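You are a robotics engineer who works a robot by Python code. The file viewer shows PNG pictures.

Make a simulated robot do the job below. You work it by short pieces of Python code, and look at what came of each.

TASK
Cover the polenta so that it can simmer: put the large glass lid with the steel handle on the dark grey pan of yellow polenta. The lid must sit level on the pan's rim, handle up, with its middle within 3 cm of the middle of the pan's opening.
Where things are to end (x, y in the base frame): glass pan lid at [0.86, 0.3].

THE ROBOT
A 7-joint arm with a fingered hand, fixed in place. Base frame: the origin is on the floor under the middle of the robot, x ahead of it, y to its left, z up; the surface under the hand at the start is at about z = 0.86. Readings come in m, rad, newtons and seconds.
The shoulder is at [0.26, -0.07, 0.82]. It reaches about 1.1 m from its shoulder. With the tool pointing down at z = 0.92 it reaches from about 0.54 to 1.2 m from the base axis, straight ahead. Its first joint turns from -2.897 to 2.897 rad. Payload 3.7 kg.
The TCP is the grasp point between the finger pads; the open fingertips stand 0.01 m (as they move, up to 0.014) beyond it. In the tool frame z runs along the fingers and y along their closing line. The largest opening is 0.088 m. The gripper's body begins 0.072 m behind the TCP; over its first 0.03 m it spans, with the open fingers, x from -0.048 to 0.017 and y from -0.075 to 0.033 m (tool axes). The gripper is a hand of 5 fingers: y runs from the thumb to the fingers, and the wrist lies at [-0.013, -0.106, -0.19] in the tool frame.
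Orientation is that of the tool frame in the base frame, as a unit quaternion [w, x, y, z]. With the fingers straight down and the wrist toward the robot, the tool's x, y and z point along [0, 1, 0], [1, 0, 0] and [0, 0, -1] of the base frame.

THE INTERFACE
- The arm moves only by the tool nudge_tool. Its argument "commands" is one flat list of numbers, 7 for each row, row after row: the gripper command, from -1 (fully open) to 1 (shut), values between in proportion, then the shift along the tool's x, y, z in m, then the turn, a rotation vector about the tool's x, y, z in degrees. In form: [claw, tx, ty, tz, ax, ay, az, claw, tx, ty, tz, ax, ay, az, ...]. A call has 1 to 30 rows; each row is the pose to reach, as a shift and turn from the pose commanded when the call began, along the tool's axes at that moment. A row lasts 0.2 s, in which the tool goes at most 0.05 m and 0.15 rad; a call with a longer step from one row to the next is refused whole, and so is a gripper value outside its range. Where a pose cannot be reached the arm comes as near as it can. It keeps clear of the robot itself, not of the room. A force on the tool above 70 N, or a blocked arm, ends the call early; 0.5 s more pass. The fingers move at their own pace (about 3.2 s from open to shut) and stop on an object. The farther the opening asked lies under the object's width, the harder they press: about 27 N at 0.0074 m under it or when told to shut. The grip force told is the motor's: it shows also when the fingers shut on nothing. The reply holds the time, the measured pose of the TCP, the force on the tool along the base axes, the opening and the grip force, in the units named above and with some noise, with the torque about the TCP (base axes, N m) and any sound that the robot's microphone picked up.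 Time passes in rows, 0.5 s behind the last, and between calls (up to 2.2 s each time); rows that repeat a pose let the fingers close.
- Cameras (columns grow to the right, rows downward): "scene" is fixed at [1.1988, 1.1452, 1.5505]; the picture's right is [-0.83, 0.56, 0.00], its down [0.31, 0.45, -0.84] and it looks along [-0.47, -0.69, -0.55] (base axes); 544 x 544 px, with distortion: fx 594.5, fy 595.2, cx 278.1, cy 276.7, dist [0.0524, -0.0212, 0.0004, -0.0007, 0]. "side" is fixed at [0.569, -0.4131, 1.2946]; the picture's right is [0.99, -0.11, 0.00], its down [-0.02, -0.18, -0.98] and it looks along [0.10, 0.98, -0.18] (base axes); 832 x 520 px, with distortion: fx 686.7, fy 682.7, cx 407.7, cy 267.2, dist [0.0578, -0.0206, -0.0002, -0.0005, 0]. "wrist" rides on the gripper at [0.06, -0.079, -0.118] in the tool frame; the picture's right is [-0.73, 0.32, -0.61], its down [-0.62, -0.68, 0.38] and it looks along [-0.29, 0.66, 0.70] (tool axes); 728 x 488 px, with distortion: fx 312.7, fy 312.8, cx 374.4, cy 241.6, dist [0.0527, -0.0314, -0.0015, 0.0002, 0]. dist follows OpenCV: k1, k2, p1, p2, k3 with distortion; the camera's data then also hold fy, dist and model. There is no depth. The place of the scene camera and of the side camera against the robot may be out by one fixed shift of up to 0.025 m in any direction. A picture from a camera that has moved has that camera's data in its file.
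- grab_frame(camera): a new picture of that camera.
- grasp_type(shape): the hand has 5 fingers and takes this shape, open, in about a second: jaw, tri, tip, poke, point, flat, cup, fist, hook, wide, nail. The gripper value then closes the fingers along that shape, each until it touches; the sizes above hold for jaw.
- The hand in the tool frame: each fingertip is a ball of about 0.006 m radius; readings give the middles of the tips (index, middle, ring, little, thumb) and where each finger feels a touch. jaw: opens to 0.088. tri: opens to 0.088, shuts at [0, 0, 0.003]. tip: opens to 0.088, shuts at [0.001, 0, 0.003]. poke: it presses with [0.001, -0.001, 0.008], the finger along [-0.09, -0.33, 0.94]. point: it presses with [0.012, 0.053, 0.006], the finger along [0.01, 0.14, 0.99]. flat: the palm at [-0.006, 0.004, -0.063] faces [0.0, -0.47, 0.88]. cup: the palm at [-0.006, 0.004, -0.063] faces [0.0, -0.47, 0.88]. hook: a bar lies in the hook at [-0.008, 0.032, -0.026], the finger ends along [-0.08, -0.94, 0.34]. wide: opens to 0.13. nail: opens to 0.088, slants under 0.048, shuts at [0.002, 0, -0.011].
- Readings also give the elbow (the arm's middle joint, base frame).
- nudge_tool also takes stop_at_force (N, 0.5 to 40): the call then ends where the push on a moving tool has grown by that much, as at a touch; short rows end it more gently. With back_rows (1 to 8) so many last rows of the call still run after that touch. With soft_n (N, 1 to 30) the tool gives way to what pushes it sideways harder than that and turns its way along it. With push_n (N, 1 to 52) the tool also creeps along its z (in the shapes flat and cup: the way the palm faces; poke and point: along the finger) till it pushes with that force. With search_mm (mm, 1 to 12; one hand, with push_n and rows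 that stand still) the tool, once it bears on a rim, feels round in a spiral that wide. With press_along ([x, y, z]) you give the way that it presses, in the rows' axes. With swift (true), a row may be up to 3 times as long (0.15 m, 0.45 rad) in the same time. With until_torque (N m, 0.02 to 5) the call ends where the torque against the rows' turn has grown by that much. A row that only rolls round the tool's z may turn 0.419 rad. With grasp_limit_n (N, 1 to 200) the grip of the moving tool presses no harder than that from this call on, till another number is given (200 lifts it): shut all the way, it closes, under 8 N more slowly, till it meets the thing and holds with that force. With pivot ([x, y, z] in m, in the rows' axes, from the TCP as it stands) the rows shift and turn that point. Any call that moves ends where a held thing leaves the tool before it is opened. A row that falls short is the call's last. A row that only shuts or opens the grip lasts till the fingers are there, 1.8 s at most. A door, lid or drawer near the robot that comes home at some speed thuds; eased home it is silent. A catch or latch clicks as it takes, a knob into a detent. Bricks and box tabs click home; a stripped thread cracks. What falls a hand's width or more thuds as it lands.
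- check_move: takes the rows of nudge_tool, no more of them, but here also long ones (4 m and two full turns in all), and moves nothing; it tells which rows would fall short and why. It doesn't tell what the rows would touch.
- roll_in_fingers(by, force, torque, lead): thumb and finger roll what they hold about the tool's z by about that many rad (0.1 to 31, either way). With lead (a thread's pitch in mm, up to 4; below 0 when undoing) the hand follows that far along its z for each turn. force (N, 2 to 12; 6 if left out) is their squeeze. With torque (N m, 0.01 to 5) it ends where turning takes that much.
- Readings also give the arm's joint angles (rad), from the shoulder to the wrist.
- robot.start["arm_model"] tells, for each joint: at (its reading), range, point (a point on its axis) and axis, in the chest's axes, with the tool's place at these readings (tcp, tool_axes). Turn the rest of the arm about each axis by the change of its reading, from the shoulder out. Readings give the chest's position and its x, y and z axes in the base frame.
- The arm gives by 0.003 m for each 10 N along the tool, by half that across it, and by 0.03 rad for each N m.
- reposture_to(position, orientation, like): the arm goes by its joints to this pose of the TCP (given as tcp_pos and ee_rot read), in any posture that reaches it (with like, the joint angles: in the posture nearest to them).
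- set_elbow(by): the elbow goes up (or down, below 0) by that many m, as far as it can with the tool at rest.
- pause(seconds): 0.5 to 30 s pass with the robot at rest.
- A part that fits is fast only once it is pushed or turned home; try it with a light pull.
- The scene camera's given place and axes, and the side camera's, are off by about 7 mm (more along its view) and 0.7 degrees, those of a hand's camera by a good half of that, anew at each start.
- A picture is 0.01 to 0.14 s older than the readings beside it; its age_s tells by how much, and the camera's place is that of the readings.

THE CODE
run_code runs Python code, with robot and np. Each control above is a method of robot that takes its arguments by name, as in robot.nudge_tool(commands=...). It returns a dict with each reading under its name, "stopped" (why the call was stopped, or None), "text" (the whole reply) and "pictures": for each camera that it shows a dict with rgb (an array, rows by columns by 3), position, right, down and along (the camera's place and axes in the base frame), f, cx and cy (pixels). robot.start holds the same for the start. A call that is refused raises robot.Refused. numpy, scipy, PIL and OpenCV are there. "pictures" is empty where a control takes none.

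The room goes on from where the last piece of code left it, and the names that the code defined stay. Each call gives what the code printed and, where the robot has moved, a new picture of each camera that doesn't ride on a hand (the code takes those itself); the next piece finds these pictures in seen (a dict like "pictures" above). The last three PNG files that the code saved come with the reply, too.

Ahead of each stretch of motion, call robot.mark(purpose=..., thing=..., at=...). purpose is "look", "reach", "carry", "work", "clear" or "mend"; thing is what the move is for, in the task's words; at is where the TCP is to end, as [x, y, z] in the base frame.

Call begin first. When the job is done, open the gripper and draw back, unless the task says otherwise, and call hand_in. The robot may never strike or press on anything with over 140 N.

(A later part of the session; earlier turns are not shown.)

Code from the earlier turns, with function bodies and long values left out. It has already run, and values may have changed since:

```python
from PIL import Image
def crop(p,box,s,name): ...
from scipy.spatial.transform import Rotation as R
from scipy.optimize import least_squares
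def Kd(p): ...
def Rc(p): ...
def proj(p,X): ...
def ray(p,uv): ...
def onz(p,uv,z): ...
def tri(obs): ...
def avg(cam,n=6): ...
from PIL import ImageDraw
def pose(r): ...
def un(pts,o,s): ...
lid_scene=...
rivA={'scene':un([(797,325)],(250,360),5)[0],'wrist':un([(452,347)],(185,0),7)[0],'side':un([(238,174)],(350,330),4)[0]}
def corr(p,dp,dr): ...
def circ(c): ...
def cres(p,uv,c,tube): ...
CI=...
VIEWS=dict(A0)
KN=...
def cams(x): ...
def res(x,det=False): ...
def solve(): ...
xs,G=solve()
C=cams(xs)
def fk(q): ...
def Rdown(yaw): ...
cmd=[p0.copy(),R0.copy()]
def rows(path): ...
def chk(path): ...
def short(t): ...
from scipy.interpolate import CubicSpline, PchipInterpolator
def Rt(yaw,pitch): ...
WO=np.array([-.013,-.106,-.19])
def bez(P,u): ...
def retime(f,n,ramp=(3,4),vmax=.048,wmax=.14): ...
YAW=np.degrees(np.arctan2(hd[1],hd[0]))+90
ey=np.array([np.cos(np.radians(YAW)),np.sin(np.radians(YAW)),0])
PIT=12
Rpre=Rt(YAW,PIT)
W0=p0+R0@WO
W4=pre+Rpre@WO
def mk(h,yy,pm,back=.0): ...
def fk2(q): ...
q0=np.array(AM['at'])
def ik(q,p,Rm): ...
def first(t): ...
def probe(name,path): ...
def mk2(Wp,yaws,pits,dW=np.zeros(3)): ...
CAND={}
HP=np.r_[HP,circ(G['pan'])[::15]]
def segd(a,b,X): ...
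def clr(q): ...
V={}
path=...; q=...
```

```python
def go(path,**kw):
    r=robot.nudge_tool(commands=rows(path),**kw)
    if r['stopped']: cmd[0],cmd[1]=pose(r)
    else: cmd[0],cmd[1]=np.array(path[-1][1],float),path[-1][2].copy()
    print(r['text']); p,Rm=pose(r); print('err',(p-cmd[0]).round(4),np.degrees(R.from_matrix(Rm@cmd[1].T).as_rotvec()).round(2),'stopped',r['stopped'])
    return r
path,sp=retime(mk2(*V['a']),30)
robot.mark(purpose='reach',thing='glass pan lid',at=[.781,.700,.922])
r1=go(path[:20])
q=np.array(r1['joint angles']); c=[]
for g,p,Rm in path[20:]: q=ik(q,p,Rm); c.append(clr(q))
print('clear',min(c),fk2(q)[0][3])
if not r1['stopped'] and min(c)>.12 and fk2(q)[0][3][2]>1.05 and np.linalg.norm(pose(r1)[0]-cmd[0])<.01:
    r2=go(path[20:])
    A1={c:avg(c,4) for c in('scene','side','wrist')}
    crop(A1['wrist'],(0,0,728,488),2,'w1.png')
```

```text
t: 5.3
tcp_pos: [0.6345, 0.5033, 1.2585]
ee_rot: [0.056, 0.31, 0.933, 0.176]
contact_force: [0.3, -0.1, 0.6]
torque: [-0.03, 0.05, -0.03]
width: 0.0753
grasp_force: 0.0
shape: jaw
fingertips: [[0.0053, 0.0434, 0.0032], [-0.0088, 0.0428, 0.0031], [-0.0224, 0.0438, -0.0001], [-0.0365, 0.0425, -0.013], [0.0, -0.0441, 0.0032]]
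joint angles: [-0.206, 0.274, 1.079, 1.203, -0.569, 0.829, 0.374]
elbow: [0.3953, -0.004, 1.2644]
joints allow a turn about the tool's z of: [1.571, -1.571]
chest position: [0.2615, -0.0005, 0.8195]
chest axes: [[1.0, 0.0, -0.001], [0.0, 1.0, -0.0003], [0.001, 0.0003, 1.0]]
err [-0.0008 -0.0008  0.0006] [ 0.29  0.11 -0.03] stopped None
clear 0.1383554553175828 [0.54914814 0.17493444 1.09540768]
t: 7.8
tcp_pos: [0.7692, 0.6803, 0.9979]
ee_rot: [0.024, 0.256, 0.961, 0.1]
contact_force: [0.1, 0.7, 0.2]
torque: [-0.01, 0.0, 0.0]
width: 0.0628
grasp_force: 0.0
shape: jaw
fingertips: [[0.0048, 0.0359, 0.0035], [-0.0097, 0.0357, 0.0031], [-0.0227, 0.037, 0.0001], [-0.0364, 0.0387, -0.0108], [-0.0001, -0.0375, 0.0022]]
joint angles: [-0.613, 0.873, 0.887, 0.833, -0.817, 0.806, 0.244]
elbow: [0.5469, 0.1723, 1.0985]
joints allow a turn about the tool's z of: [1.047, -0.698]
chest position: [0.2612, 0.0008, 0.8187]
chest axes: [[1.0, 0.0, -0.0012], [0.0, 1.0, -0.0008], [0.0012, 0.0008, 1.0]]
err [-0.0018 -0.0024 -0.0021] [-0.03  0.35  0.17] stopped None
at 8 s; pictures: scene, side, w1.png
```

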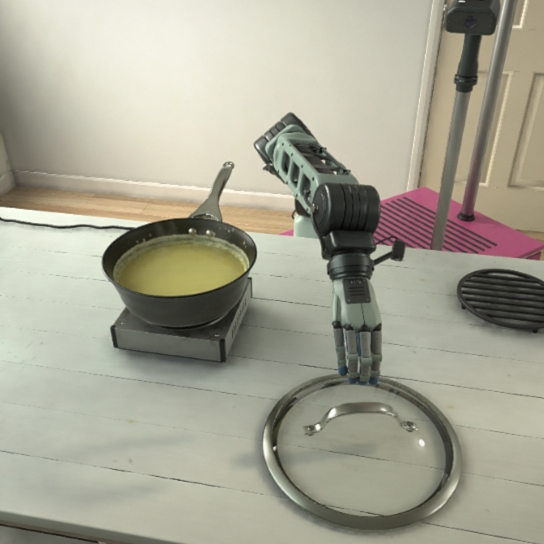

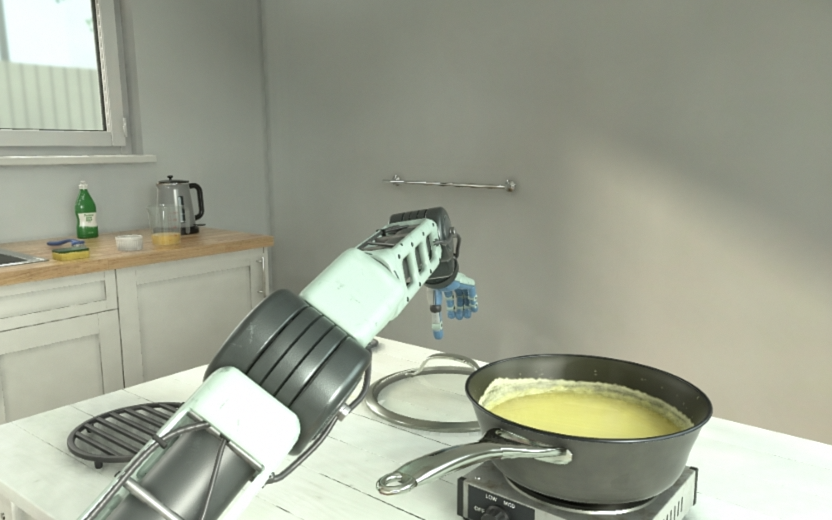

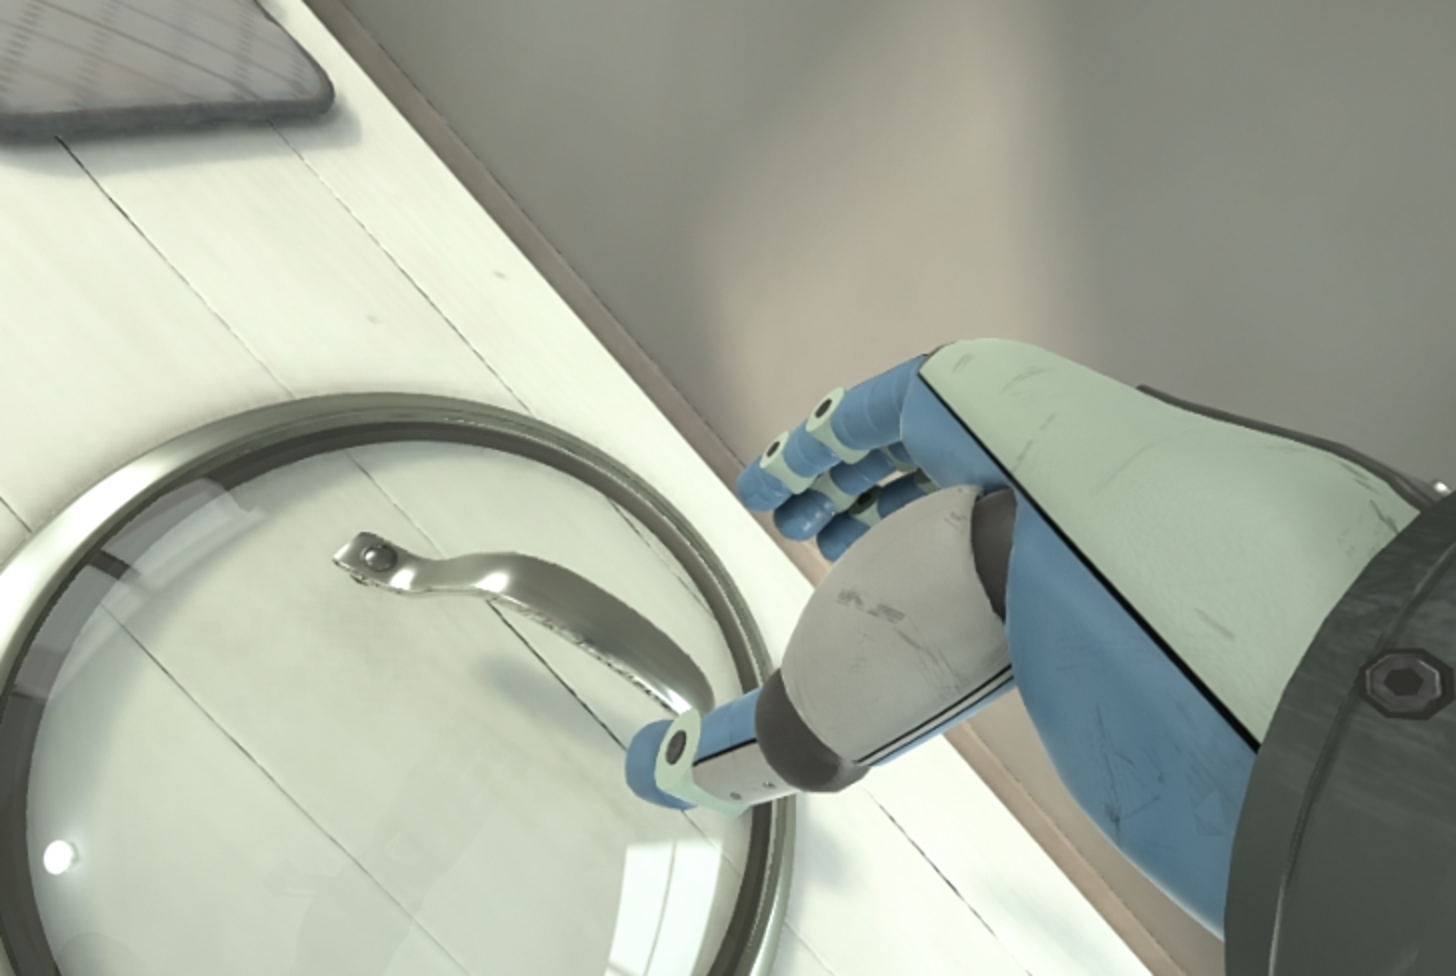

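```python
p1,R1=pose(r2); tips1=p1+np.array(r2['fingertips'])@R1.T
VIEWS['wrist1']=A1['wrist']; C=cams(xs)
def ov(p,c,box,s,pts=(),col='red'):
    im=Image.fromarray(p['rgb']).crop(box); im=im.resize((im.width*s,im.height*s),Image.BICUBIC); d=ImageDraw.Draw(im)
    if len(pts):
      for u,v in proj(c,pts): x,y=(u+.5-box[0])*s,(v+.5-box[1])*s; d.ellipse([x-2,y-2,x+2,y+2],fill=col)
    return im
ov(A1['scene'],C['scene'],(295,330,425,445),8,tips1).save('c1.png')
ov(A1['side'],C['side'],(400,275,500,385),9,tips1).save('c2.png')
ov(A1['wrist'],C['wrist1'],(150,220,440,420),5,np.r_[tips1,[G['rivA'],G['rivB'],G['htop']]]).save('c3.png')
print(A1['wrist']['position'],p1+R1@np.array([.06,-.079,-.118]))
```

```text
[0.6669 0.6213 1.0973] [0.66714197 0.62182252 1.0975471 ]
at 8 s; pictures: c1.png, c2.png, c3.png
```

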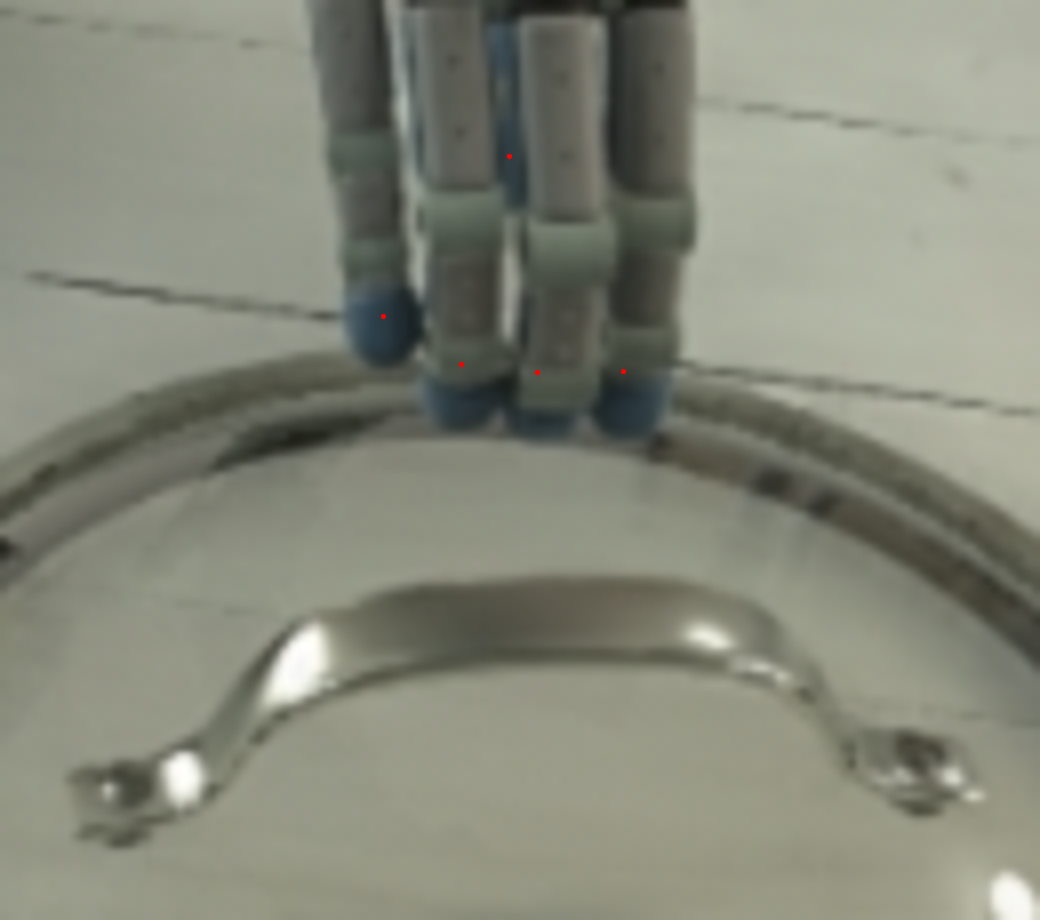

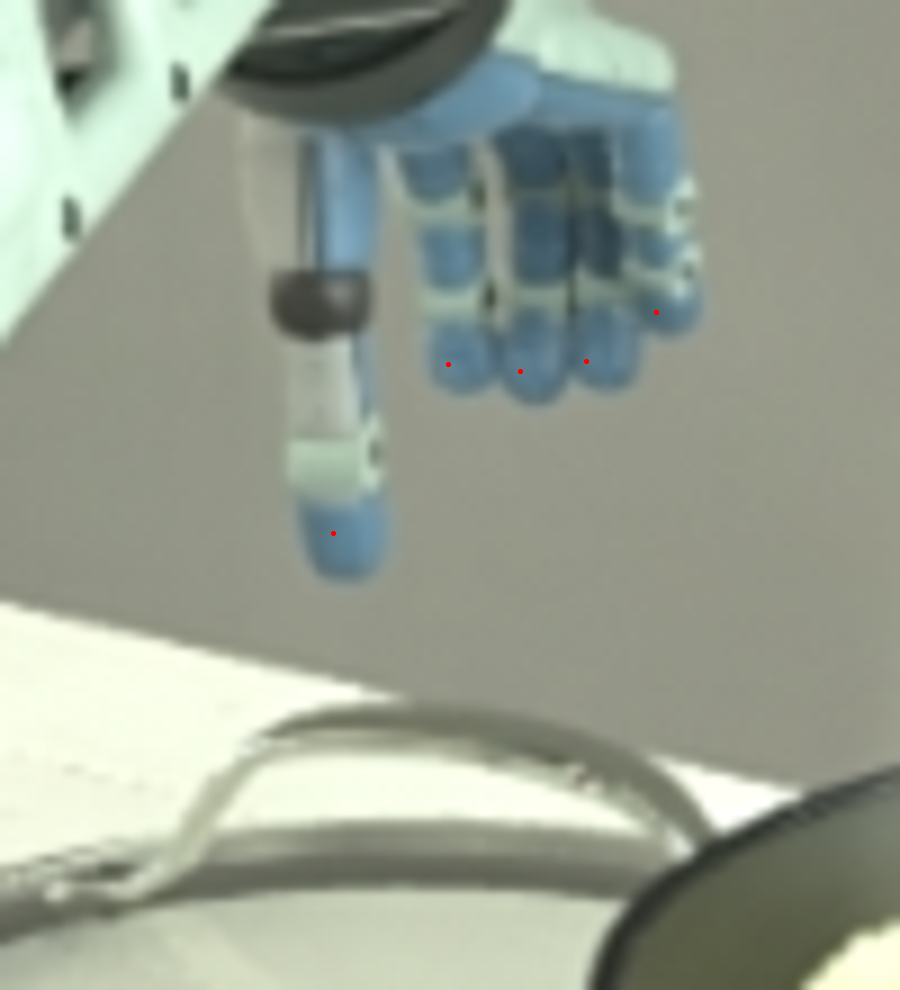

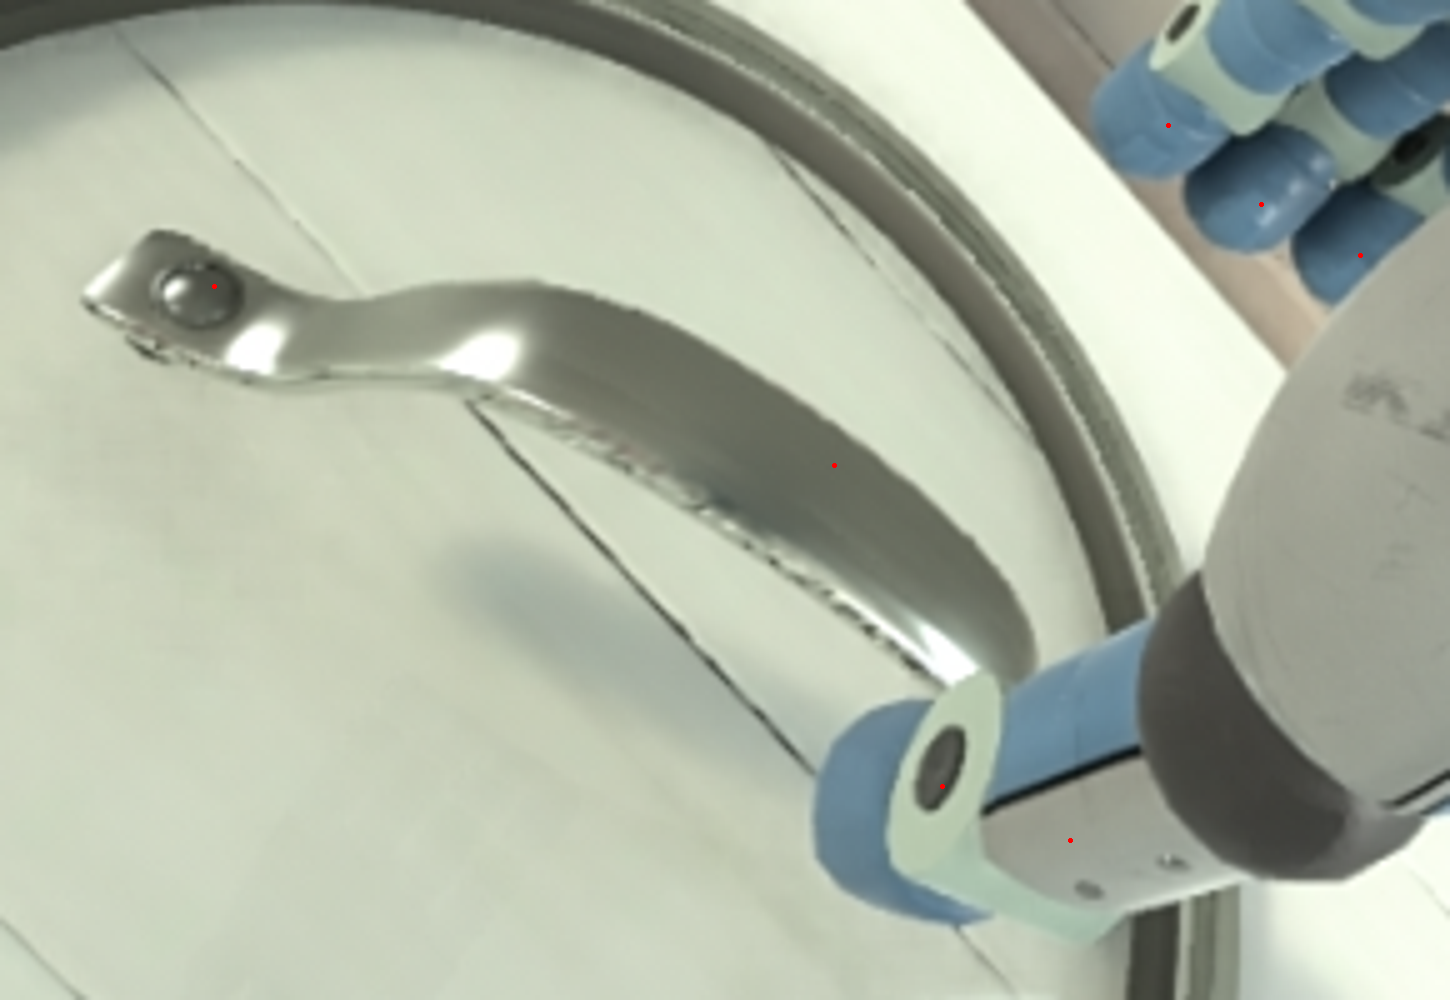

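```python
for i,u in {0:(630,398),1:(543,402),2:(462,392),3:(383,328)}.items(): KN.append(('scene',tips1[i],un([u],(295,330),8)[0],1.2))
for i,u in {0:(463,362),1:(535,371),2:(606,359),3:(670,305),4:(345,541)}.items(): KN.append(('side',tips1[i],un([u],(400,275),9)[0],1.0))
for i,u in {0:(1155,115),1:(1250,190),2:(1355,245),4:(925,812)}.items(): KN.append(('wrist1',tips1[i],un([u],(150,220),5)[0],3))
rivA['wrist1']=un([(198,293)],(150,220),5)[0]; rivA['side']=un([(92,872)],(400,275),9)[0]
lid_w1=un([(30,538),(100,481),(190,432),(290,402),(400,392),(520,410),(620,463),(700,540),(755,625),(797,830),(788,930)],(0,0),2)
CI['lid'][1]['wrist1']=lid_w1
xs,G=solve(); C=cams(xs)
# inner edges
sk_w=un([(400,441),(300,455),(200,505),(60,680),(27,800),(45,920),(500,455),(600,502),(690,590),(735,680),(752,850),(735,950)],(0,0),2)
sk_s=un([(135,410),(160,300),(240,205),(350,145),(480,123),(620,140),(760,190),(880,280),(955,380),(978,490)],(250,360),5)
def fitc(X):
    s=least_squares(lambda c:np.hypot(X[:,0]-c[0],X[:,1]-c[1])-c[2],[*X[:,:2].mean(0),.13]); return s.x.round(4),s.fun.std().round(4)
for z in(.858,.862): print('skirt',z,fitc(onz(C['wrist1'],sk_w,z)),fitc(onz(C['scene'],sk_s,z)))
for z in(.862,.866,.87): print('outer',z,fitc(onz(C['wrist1'],lid_w1,z)),fitc(onz(C['scene'],lid_scene,z)))
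hc=(G['rivA']+G['rivB'])/2; hd=G['rivB']-G['rivA']; YAW2=np.degrees(np.arctan2(hd[1],hd[0]))+90; print(hc,YAW2)
Hm=Rdown(YAW2)
def loc(X): return ((X-[hc[0],hc[1],0])@Hm*[1,1,-1]).round(4)
for z in(.924,.928,.932):
    print(z,'wrist near',loc(onz(C['wrist1'],un([(600,460),(720,530),(850,620)],(150,220),5),z))[:,:2].tolist(),'far',loc(onz(C['wrist1'],un([(700,345),(830,425),(950,525)],(150,220),5),z))[:,:2].tolist())
    print('   scene',loc(onz(C['scene'],un([(540,577),(540,665)],(295,330),8),z))[:,:2].tolist())
for uv in[(430,704),(430,750),(470,708),(400,750)]:
    v=ray(C['side'],un([uv],(400,275),9))[0]; o=C['side']['position']
    print(uv,[loc(o+v*((hc-o)@Hm[:,1]+dy)/(v@Hm[:,1])).tolist() for dy in(-.012,0,.012)])
```

```text
[ 0.0188 -0.0046  0.003  -0.0037  0.0007  0.0102 -0.0031  0.002   0.0034 -0.0007 -0.0032  0.0096  0.0043 -0.0017  0.0001 -0.0007 -0.0005  0.0032  0.0067
  0.0003  0.0005]
rivA [0.7172 0.7339 0.896 ] [0.0007 0.0009 0.0012]
rivB [0.8446 0.6591 0.897 ] [0.0024 0.0022 0.0026]
stain [0.6118 0.7203 0.8609] [0.0017 0.0013 0.0017]
hole [0.6292 0.066  1.0468] [0.0018 0.0029 0.0016]
htop [0.7797 0.698  0.9356] [0.0035 0.0035 0.0034]
foot1 [0.3916 0.5526 0.8619] [0.0011 0.0012 0.0014]
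foot2 [0.3397 0.6732 0.8616] [0.0013 0.0012 0.002 ]
screw [0.8645 0.423  0.9191] [0.0019 0.002  0.002 ]
corner [0.8625 0.4423 0.9205] [0.0019 0.002  0.002 ]
lid [0.7773 0.6968 0.8641 0.1414] [0.0006 0.0007 0.0006 0.0004]
pan [0.8626 0.3041 1.0186 0.1291] [0.0011 0.0012 0.0009 0.0004]
triv [0.305  0.5867 0.8754 0.0945] [0.0006 0.0007 0.0009 0.0003]
{'prior': 0.72, 'known': 0.56, 'rivA': 0.66, 'rivB': 0.25, 'stain': 0.34, 'hole': 0.14, 'htop': 0.35, 'foot1': 0.35, 'foot2': 0.27, 'screw': 0.35, 'corner': 0.55, 'lidscene': 0.9, 'lidside': 0.83, 'lidwrist': 0.47, 'lidwrist1': 1.04, 'panscene': 0.35, 'panside': 0.4, 'panwrist': 0.53, 'trivscene': 0.47, 'trivside': 0.37, 'trivwrist': 0.61}
skirt 0.858 (array([0.7768, 0.6948, 0.1233]), np.float64(0.0027)) (array([0.7772, 0.6954, 0.1233]), np.float64(0.0009))
skirt 0.862 (array([0.775 , 0.6936, 0.1212]), np.float64(0.0026)) (array([0.7797, 0.6979, 0.1226]), np.float64(0.0009))
outer 0.862 (array([0.7785, 0.6975, 0.1464]), np.float64(0.0014)) (array([0.7756, 0.6952, 0.1452]), np.float64(0.0015))
outer 0.866 (array([0.7766, 0.6962, 0.1439]), np.float64(0.0014)) (array([0.7781, 0.6977, 0.1443]), np.float64(0.0015))
outer 0.87 (array([0.7747, 0.6949, 0.1414]), np.float64(0.0014)) (array([0.7807, 0.7003, 0.1435]), np.float64(0.0015))
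[0.78090947 0.69647778 0.89647821] 59.56953491646575
0.924 wrist near [[0.0253, -0.0063], [0.0076, -0.0049], [-0.0137, -0.005]] far [[0.0219, 0.0165], [0.0002, 0.0184], [-0.0226, 0.0166]]
   scene [[0.0052, -0.0204], [0.0013, 0.0009]]
0.928 wrist near [[0.0261, -0.0089], [0.0088, -0.0076], [-0.0119, -0.0077]] far [[0.0228, 0.0133], [0.0016, 0.0152], [-0.0207, 0.0135]]
   scene [[0.0041, -0.0165], [0.0003, 0.0047]]
0.932 wrist near [[0.0269, -0.0116], [0.0101, -0.0103], [-0.0102, -0.0104]] far [[0.0237, 0.0101], [0.003, 0.012], [-0.0188, 0.0103]]
   scene [[0.0031, -0.0125], [-0.0007, 0.0085]]
(430, 704) [[0.0018, -0.012, 0.9433], [0.0063, 0.0, 0.9392], [0.0109, 0.012, 0.9351]]
(430, 750) [[0.0017, -0.012, 0.9344], [0.0062, 0.0, 0.9301], [0.0108, 0.012, 0.9259]]
(470, 708) [[-0.0062, -0.012, 0.9436], [-0.0017, 0.0, 0.9395], [0.0028, 0.012, 0.9354]]
(400, 750) [[0.0077, -0.012, 0.9335], [0.0123, 0.0, 0.9293], [0.0169, 0.012, 0.9251]]
at 8 s; pictures: none, as the robot has not moved
```

```python
from scipy.spatial.transform import Slerp
ex=Rdown(YAW)[:,0]
gp=np.array([.7785,.697,.926])+ey*.0015+ex*.001
bias=p1-cmd[0]; a=cmd[0].copy(); b=gp-bias
path=[(-.4+.3*s,a+(b-a)*s,Rpre) for s in(.12,.38,.66,.88,1.)]+[(1,b,Rpre)]*2
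print(chk(path))
robot.mark(purpose='reach',thing='glass pan lid',at=gp.round(4).tolist())
r3=go(path)
A2={c:avg(c,4) for c in('scene','side','wrist')}
crop(A2['wrist'],(0,0,728,488),2,'w1.png')
crop(A2['scene'],(250,340,480,540),5,'c1.png')
crop(A2['side'],(355,300,515,440),7,'c2.png')
```

```text
every row is in reach
t: 12.3
tcp_pos: [0.7798, 0.6989, 0.9297]
ee_rot: [0.029, 0.255, 0.961, 0.101]
contact_force: [0.4, 0.7, -0.3]
mean force: [0.74, 0.37, -0.17]
torque: [-0.02, -0.33, 0.07]
width: 0.0067
grasp_force: 27.0
shape: jaw
fingertips: [[0.0041, 0.0081, 0.0036], [-0.0088, 0.0048, 0.002], [-0.0223, 0.0117, -0.0015], [-0.037, 0.0056, -0.0095], [0.002, -0.0082, 0.0009]]
touch: [[0.0045, 0.011, -0.0056], [-0.0094, 0.0083, -0.0047], [-0.0226, 0.0082, -0.0038], [-0.0365, 0.0065, -0.0058], [0.0008, -0.0103, -0.0098]]
joint angles: [-0.632, 0.929, 0.82, 0.881, -0.848, 0.693, 0.288]
elbow: [0.5564, 0.1851, 1.0788]
joints allow a turn about the tool's z of: [1.047, -0.698]
chest position: [0.2613, 0.001, 0.8187]
chest axes: [[1.0, 0.0, -0.0014], [0.0, 1.0, -0.0011], [0.0014, 0.0011, 1.0]]
err [-0.0004 -0.0023  0.0016] [-0.07 -0.24  0.22] stopped None
at 12 s; pictures: scene, side, w1.png, c1.png, c2.png
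```

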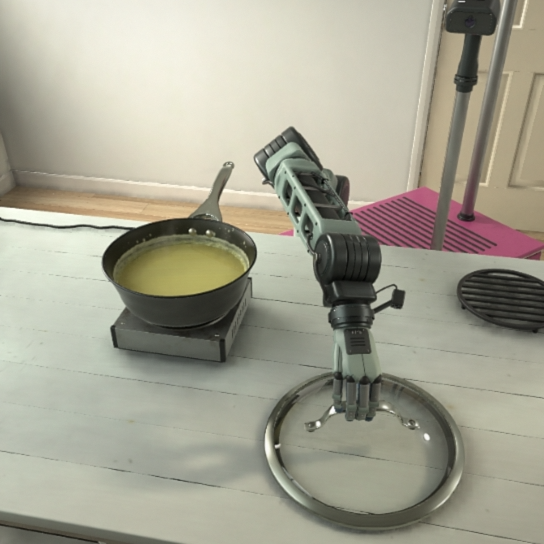

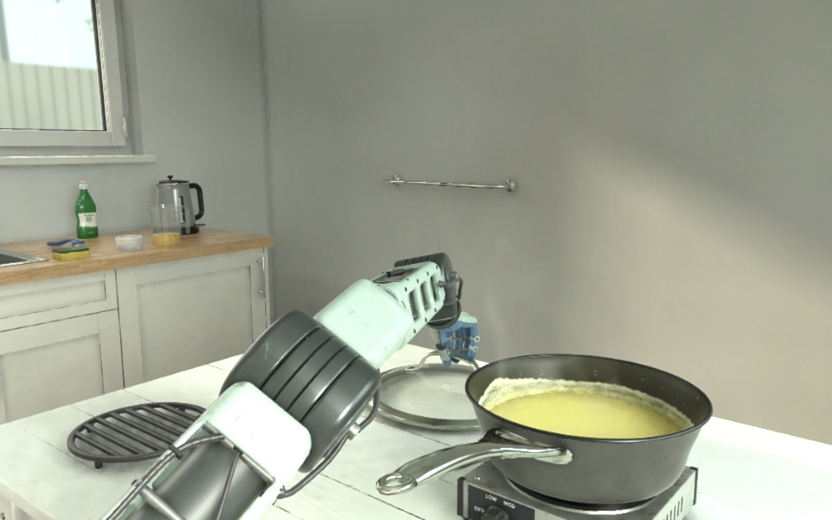

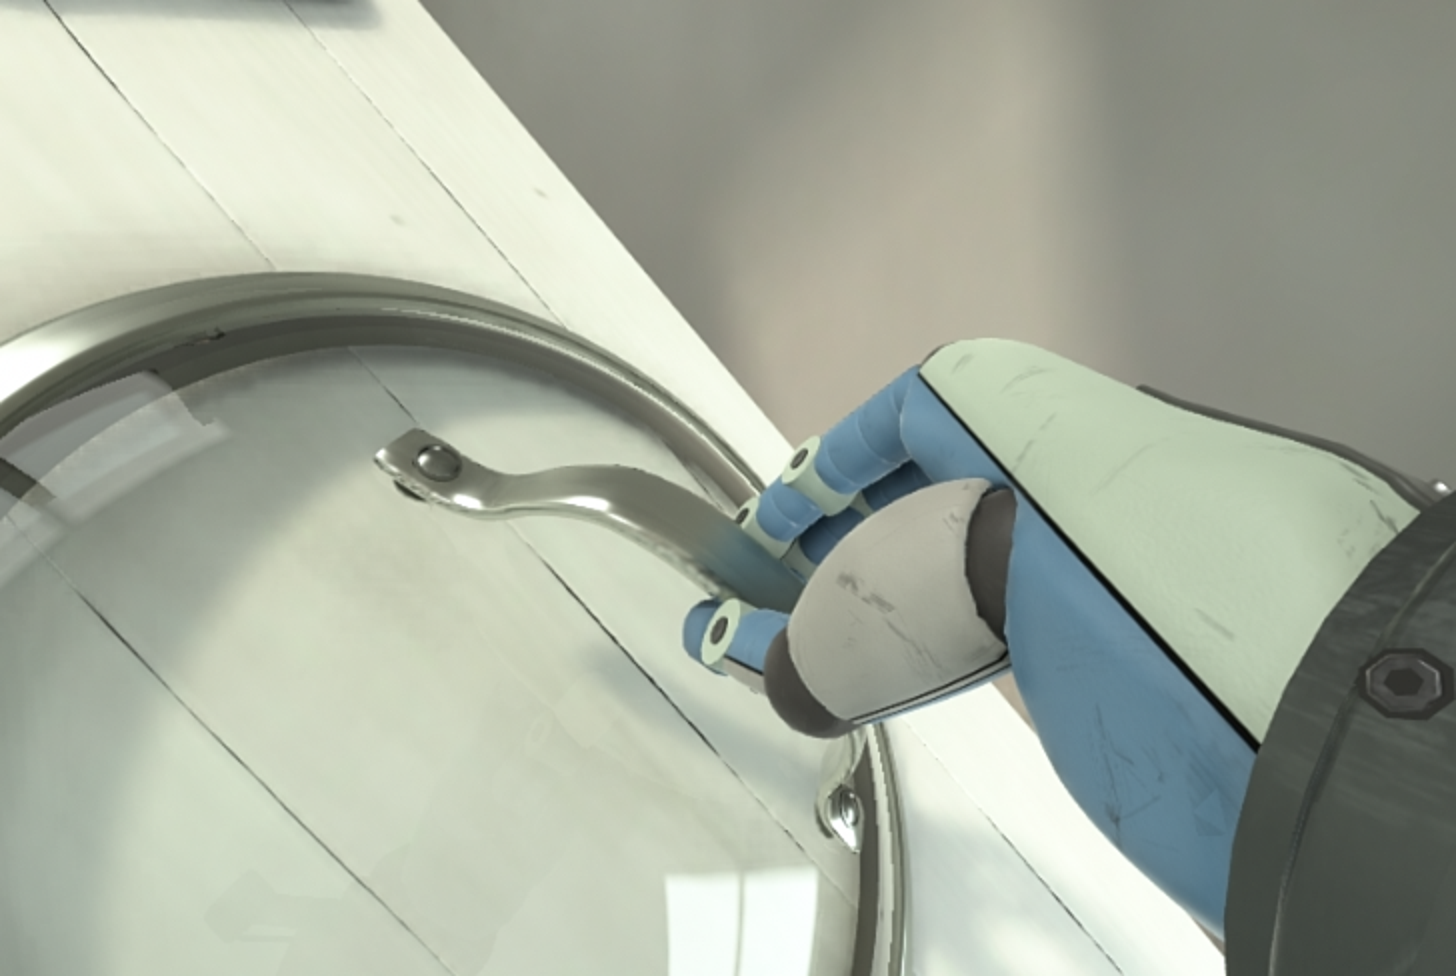

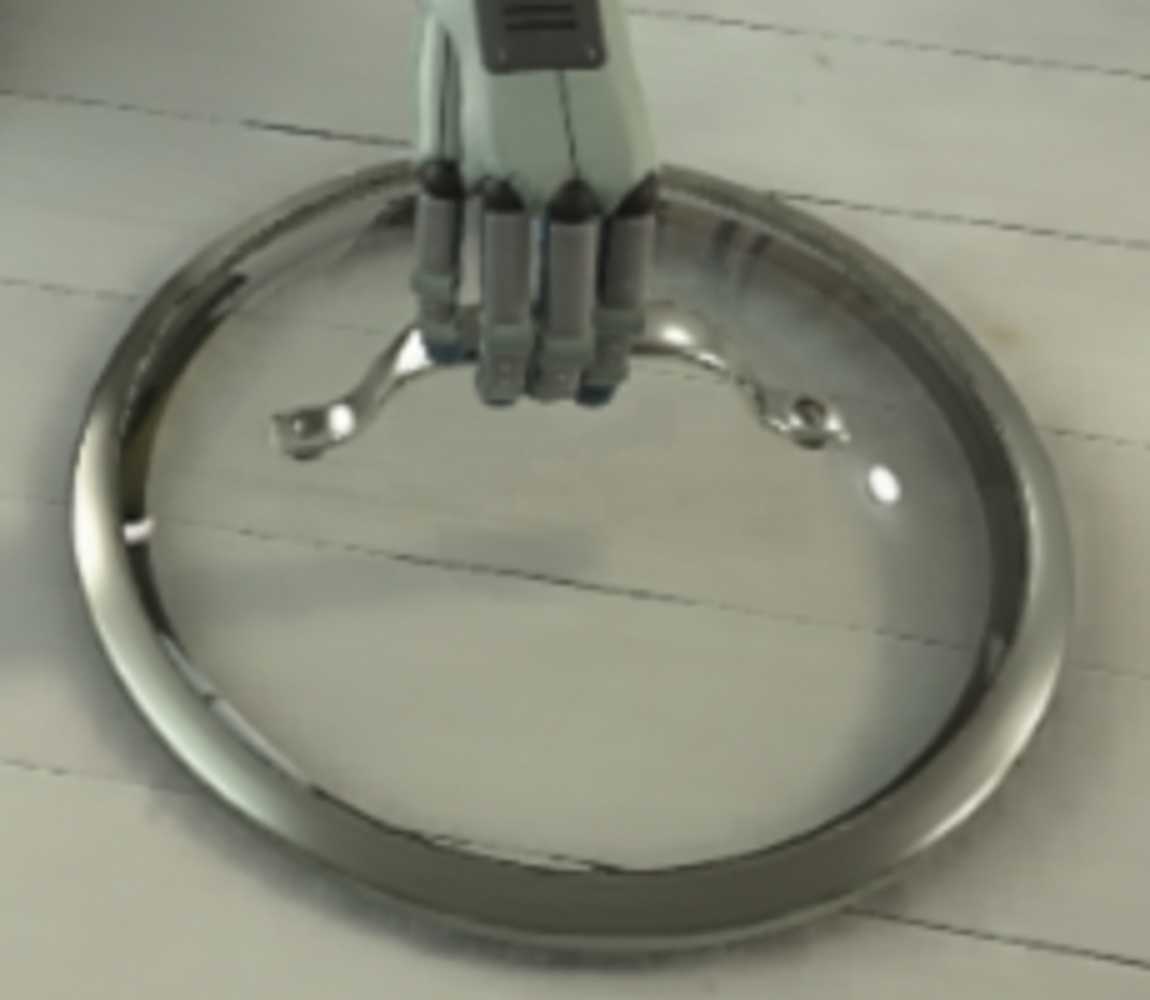

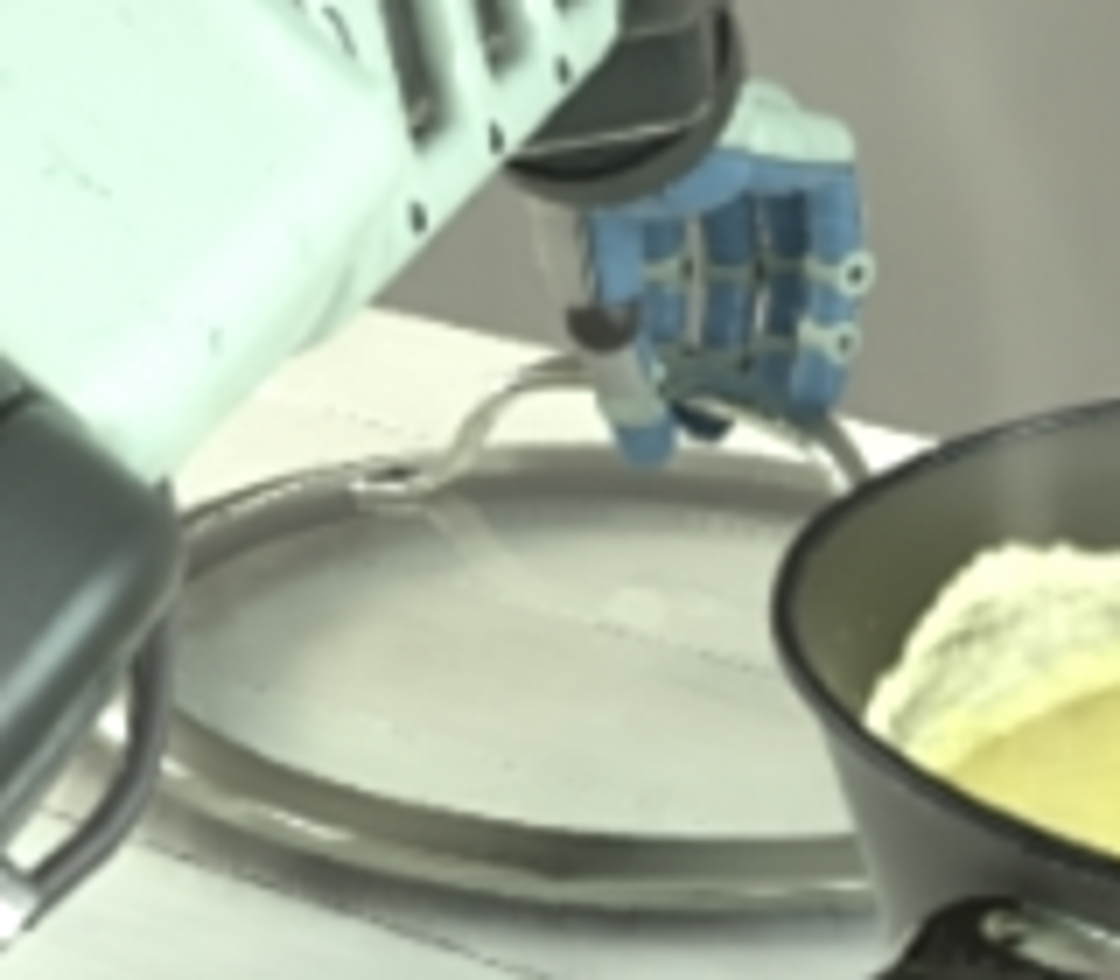

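```python
a=cmd[0].copy(); b=np.array([.776,.678,1.015])
path=[(1,bez([a,a+[0,0,.05],b],s),Rpre) for s in(.06,.2,.42,.66,.87,1.)]
print(chk(path))
robot.mark(purpose='carry',thing='glass pan lid',at=[.863,.304,1.083])
r4=go(path)
A3={c:avg(c,4) for c in('scene','side','wrist')}
crop(A3['wrist'],(0,0,728,488),2,'w1.png')
crop(A3['scene'],(250,290,490,490),5,'c1.png')
crop(A3['side'],(355,265,555,405),7,'c2.png')
```

```text
every row is in reach
t: 14.4
tcp_pos: [0.7747, 0.678, 1.0171]
ee_rot: [0.025, 0.256, 0.961, 0.101]
contact_force: [-0.1, -0.4, -8.3]
torque: [0.08, -0.06, 0.0]
width: 0.0075
grasp_force: 26.7
shape: jaw
fingertips: [[0.0054, 0.0064, 0.0031], [-0.0086, 0.0047, 0.0013], [-0.0234, 0.009, -0.0008], [-0.0357, 0.004, -0.012], [0.0004, -0.0046, -0.0009]]
touch: [[0.0059, 0.0112, -0.0069], [-0.0094, 0.0099, -0.0051], [-0.0223, 0.0073, -0.0037], [-0.0329, 0.0043, -0.0061], [-0.0006, -0.0094, -0.0153]]
joint angles: [-0.621, 0.878, 0.901, 0.775, -0.808, 0.848, 0.208]
elbow: [0.5446, 0.1735, 1.098]
joints allow a turn about the tool's z of: [1.047, -0.524]
chest position: [0.2614, 0.001, 0.8187]
chest axes: [[1.0, 0.0, -0.0014], [0.0, 1.0, -0.0011], [0.0014, 0.0011, 1.0]]
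err [-0.0013  0.      0.0021] [0.06 0.21 0.16] stopped None
at 14 s; pictures: scene, side, w1.png, c1.png, c2.png
```

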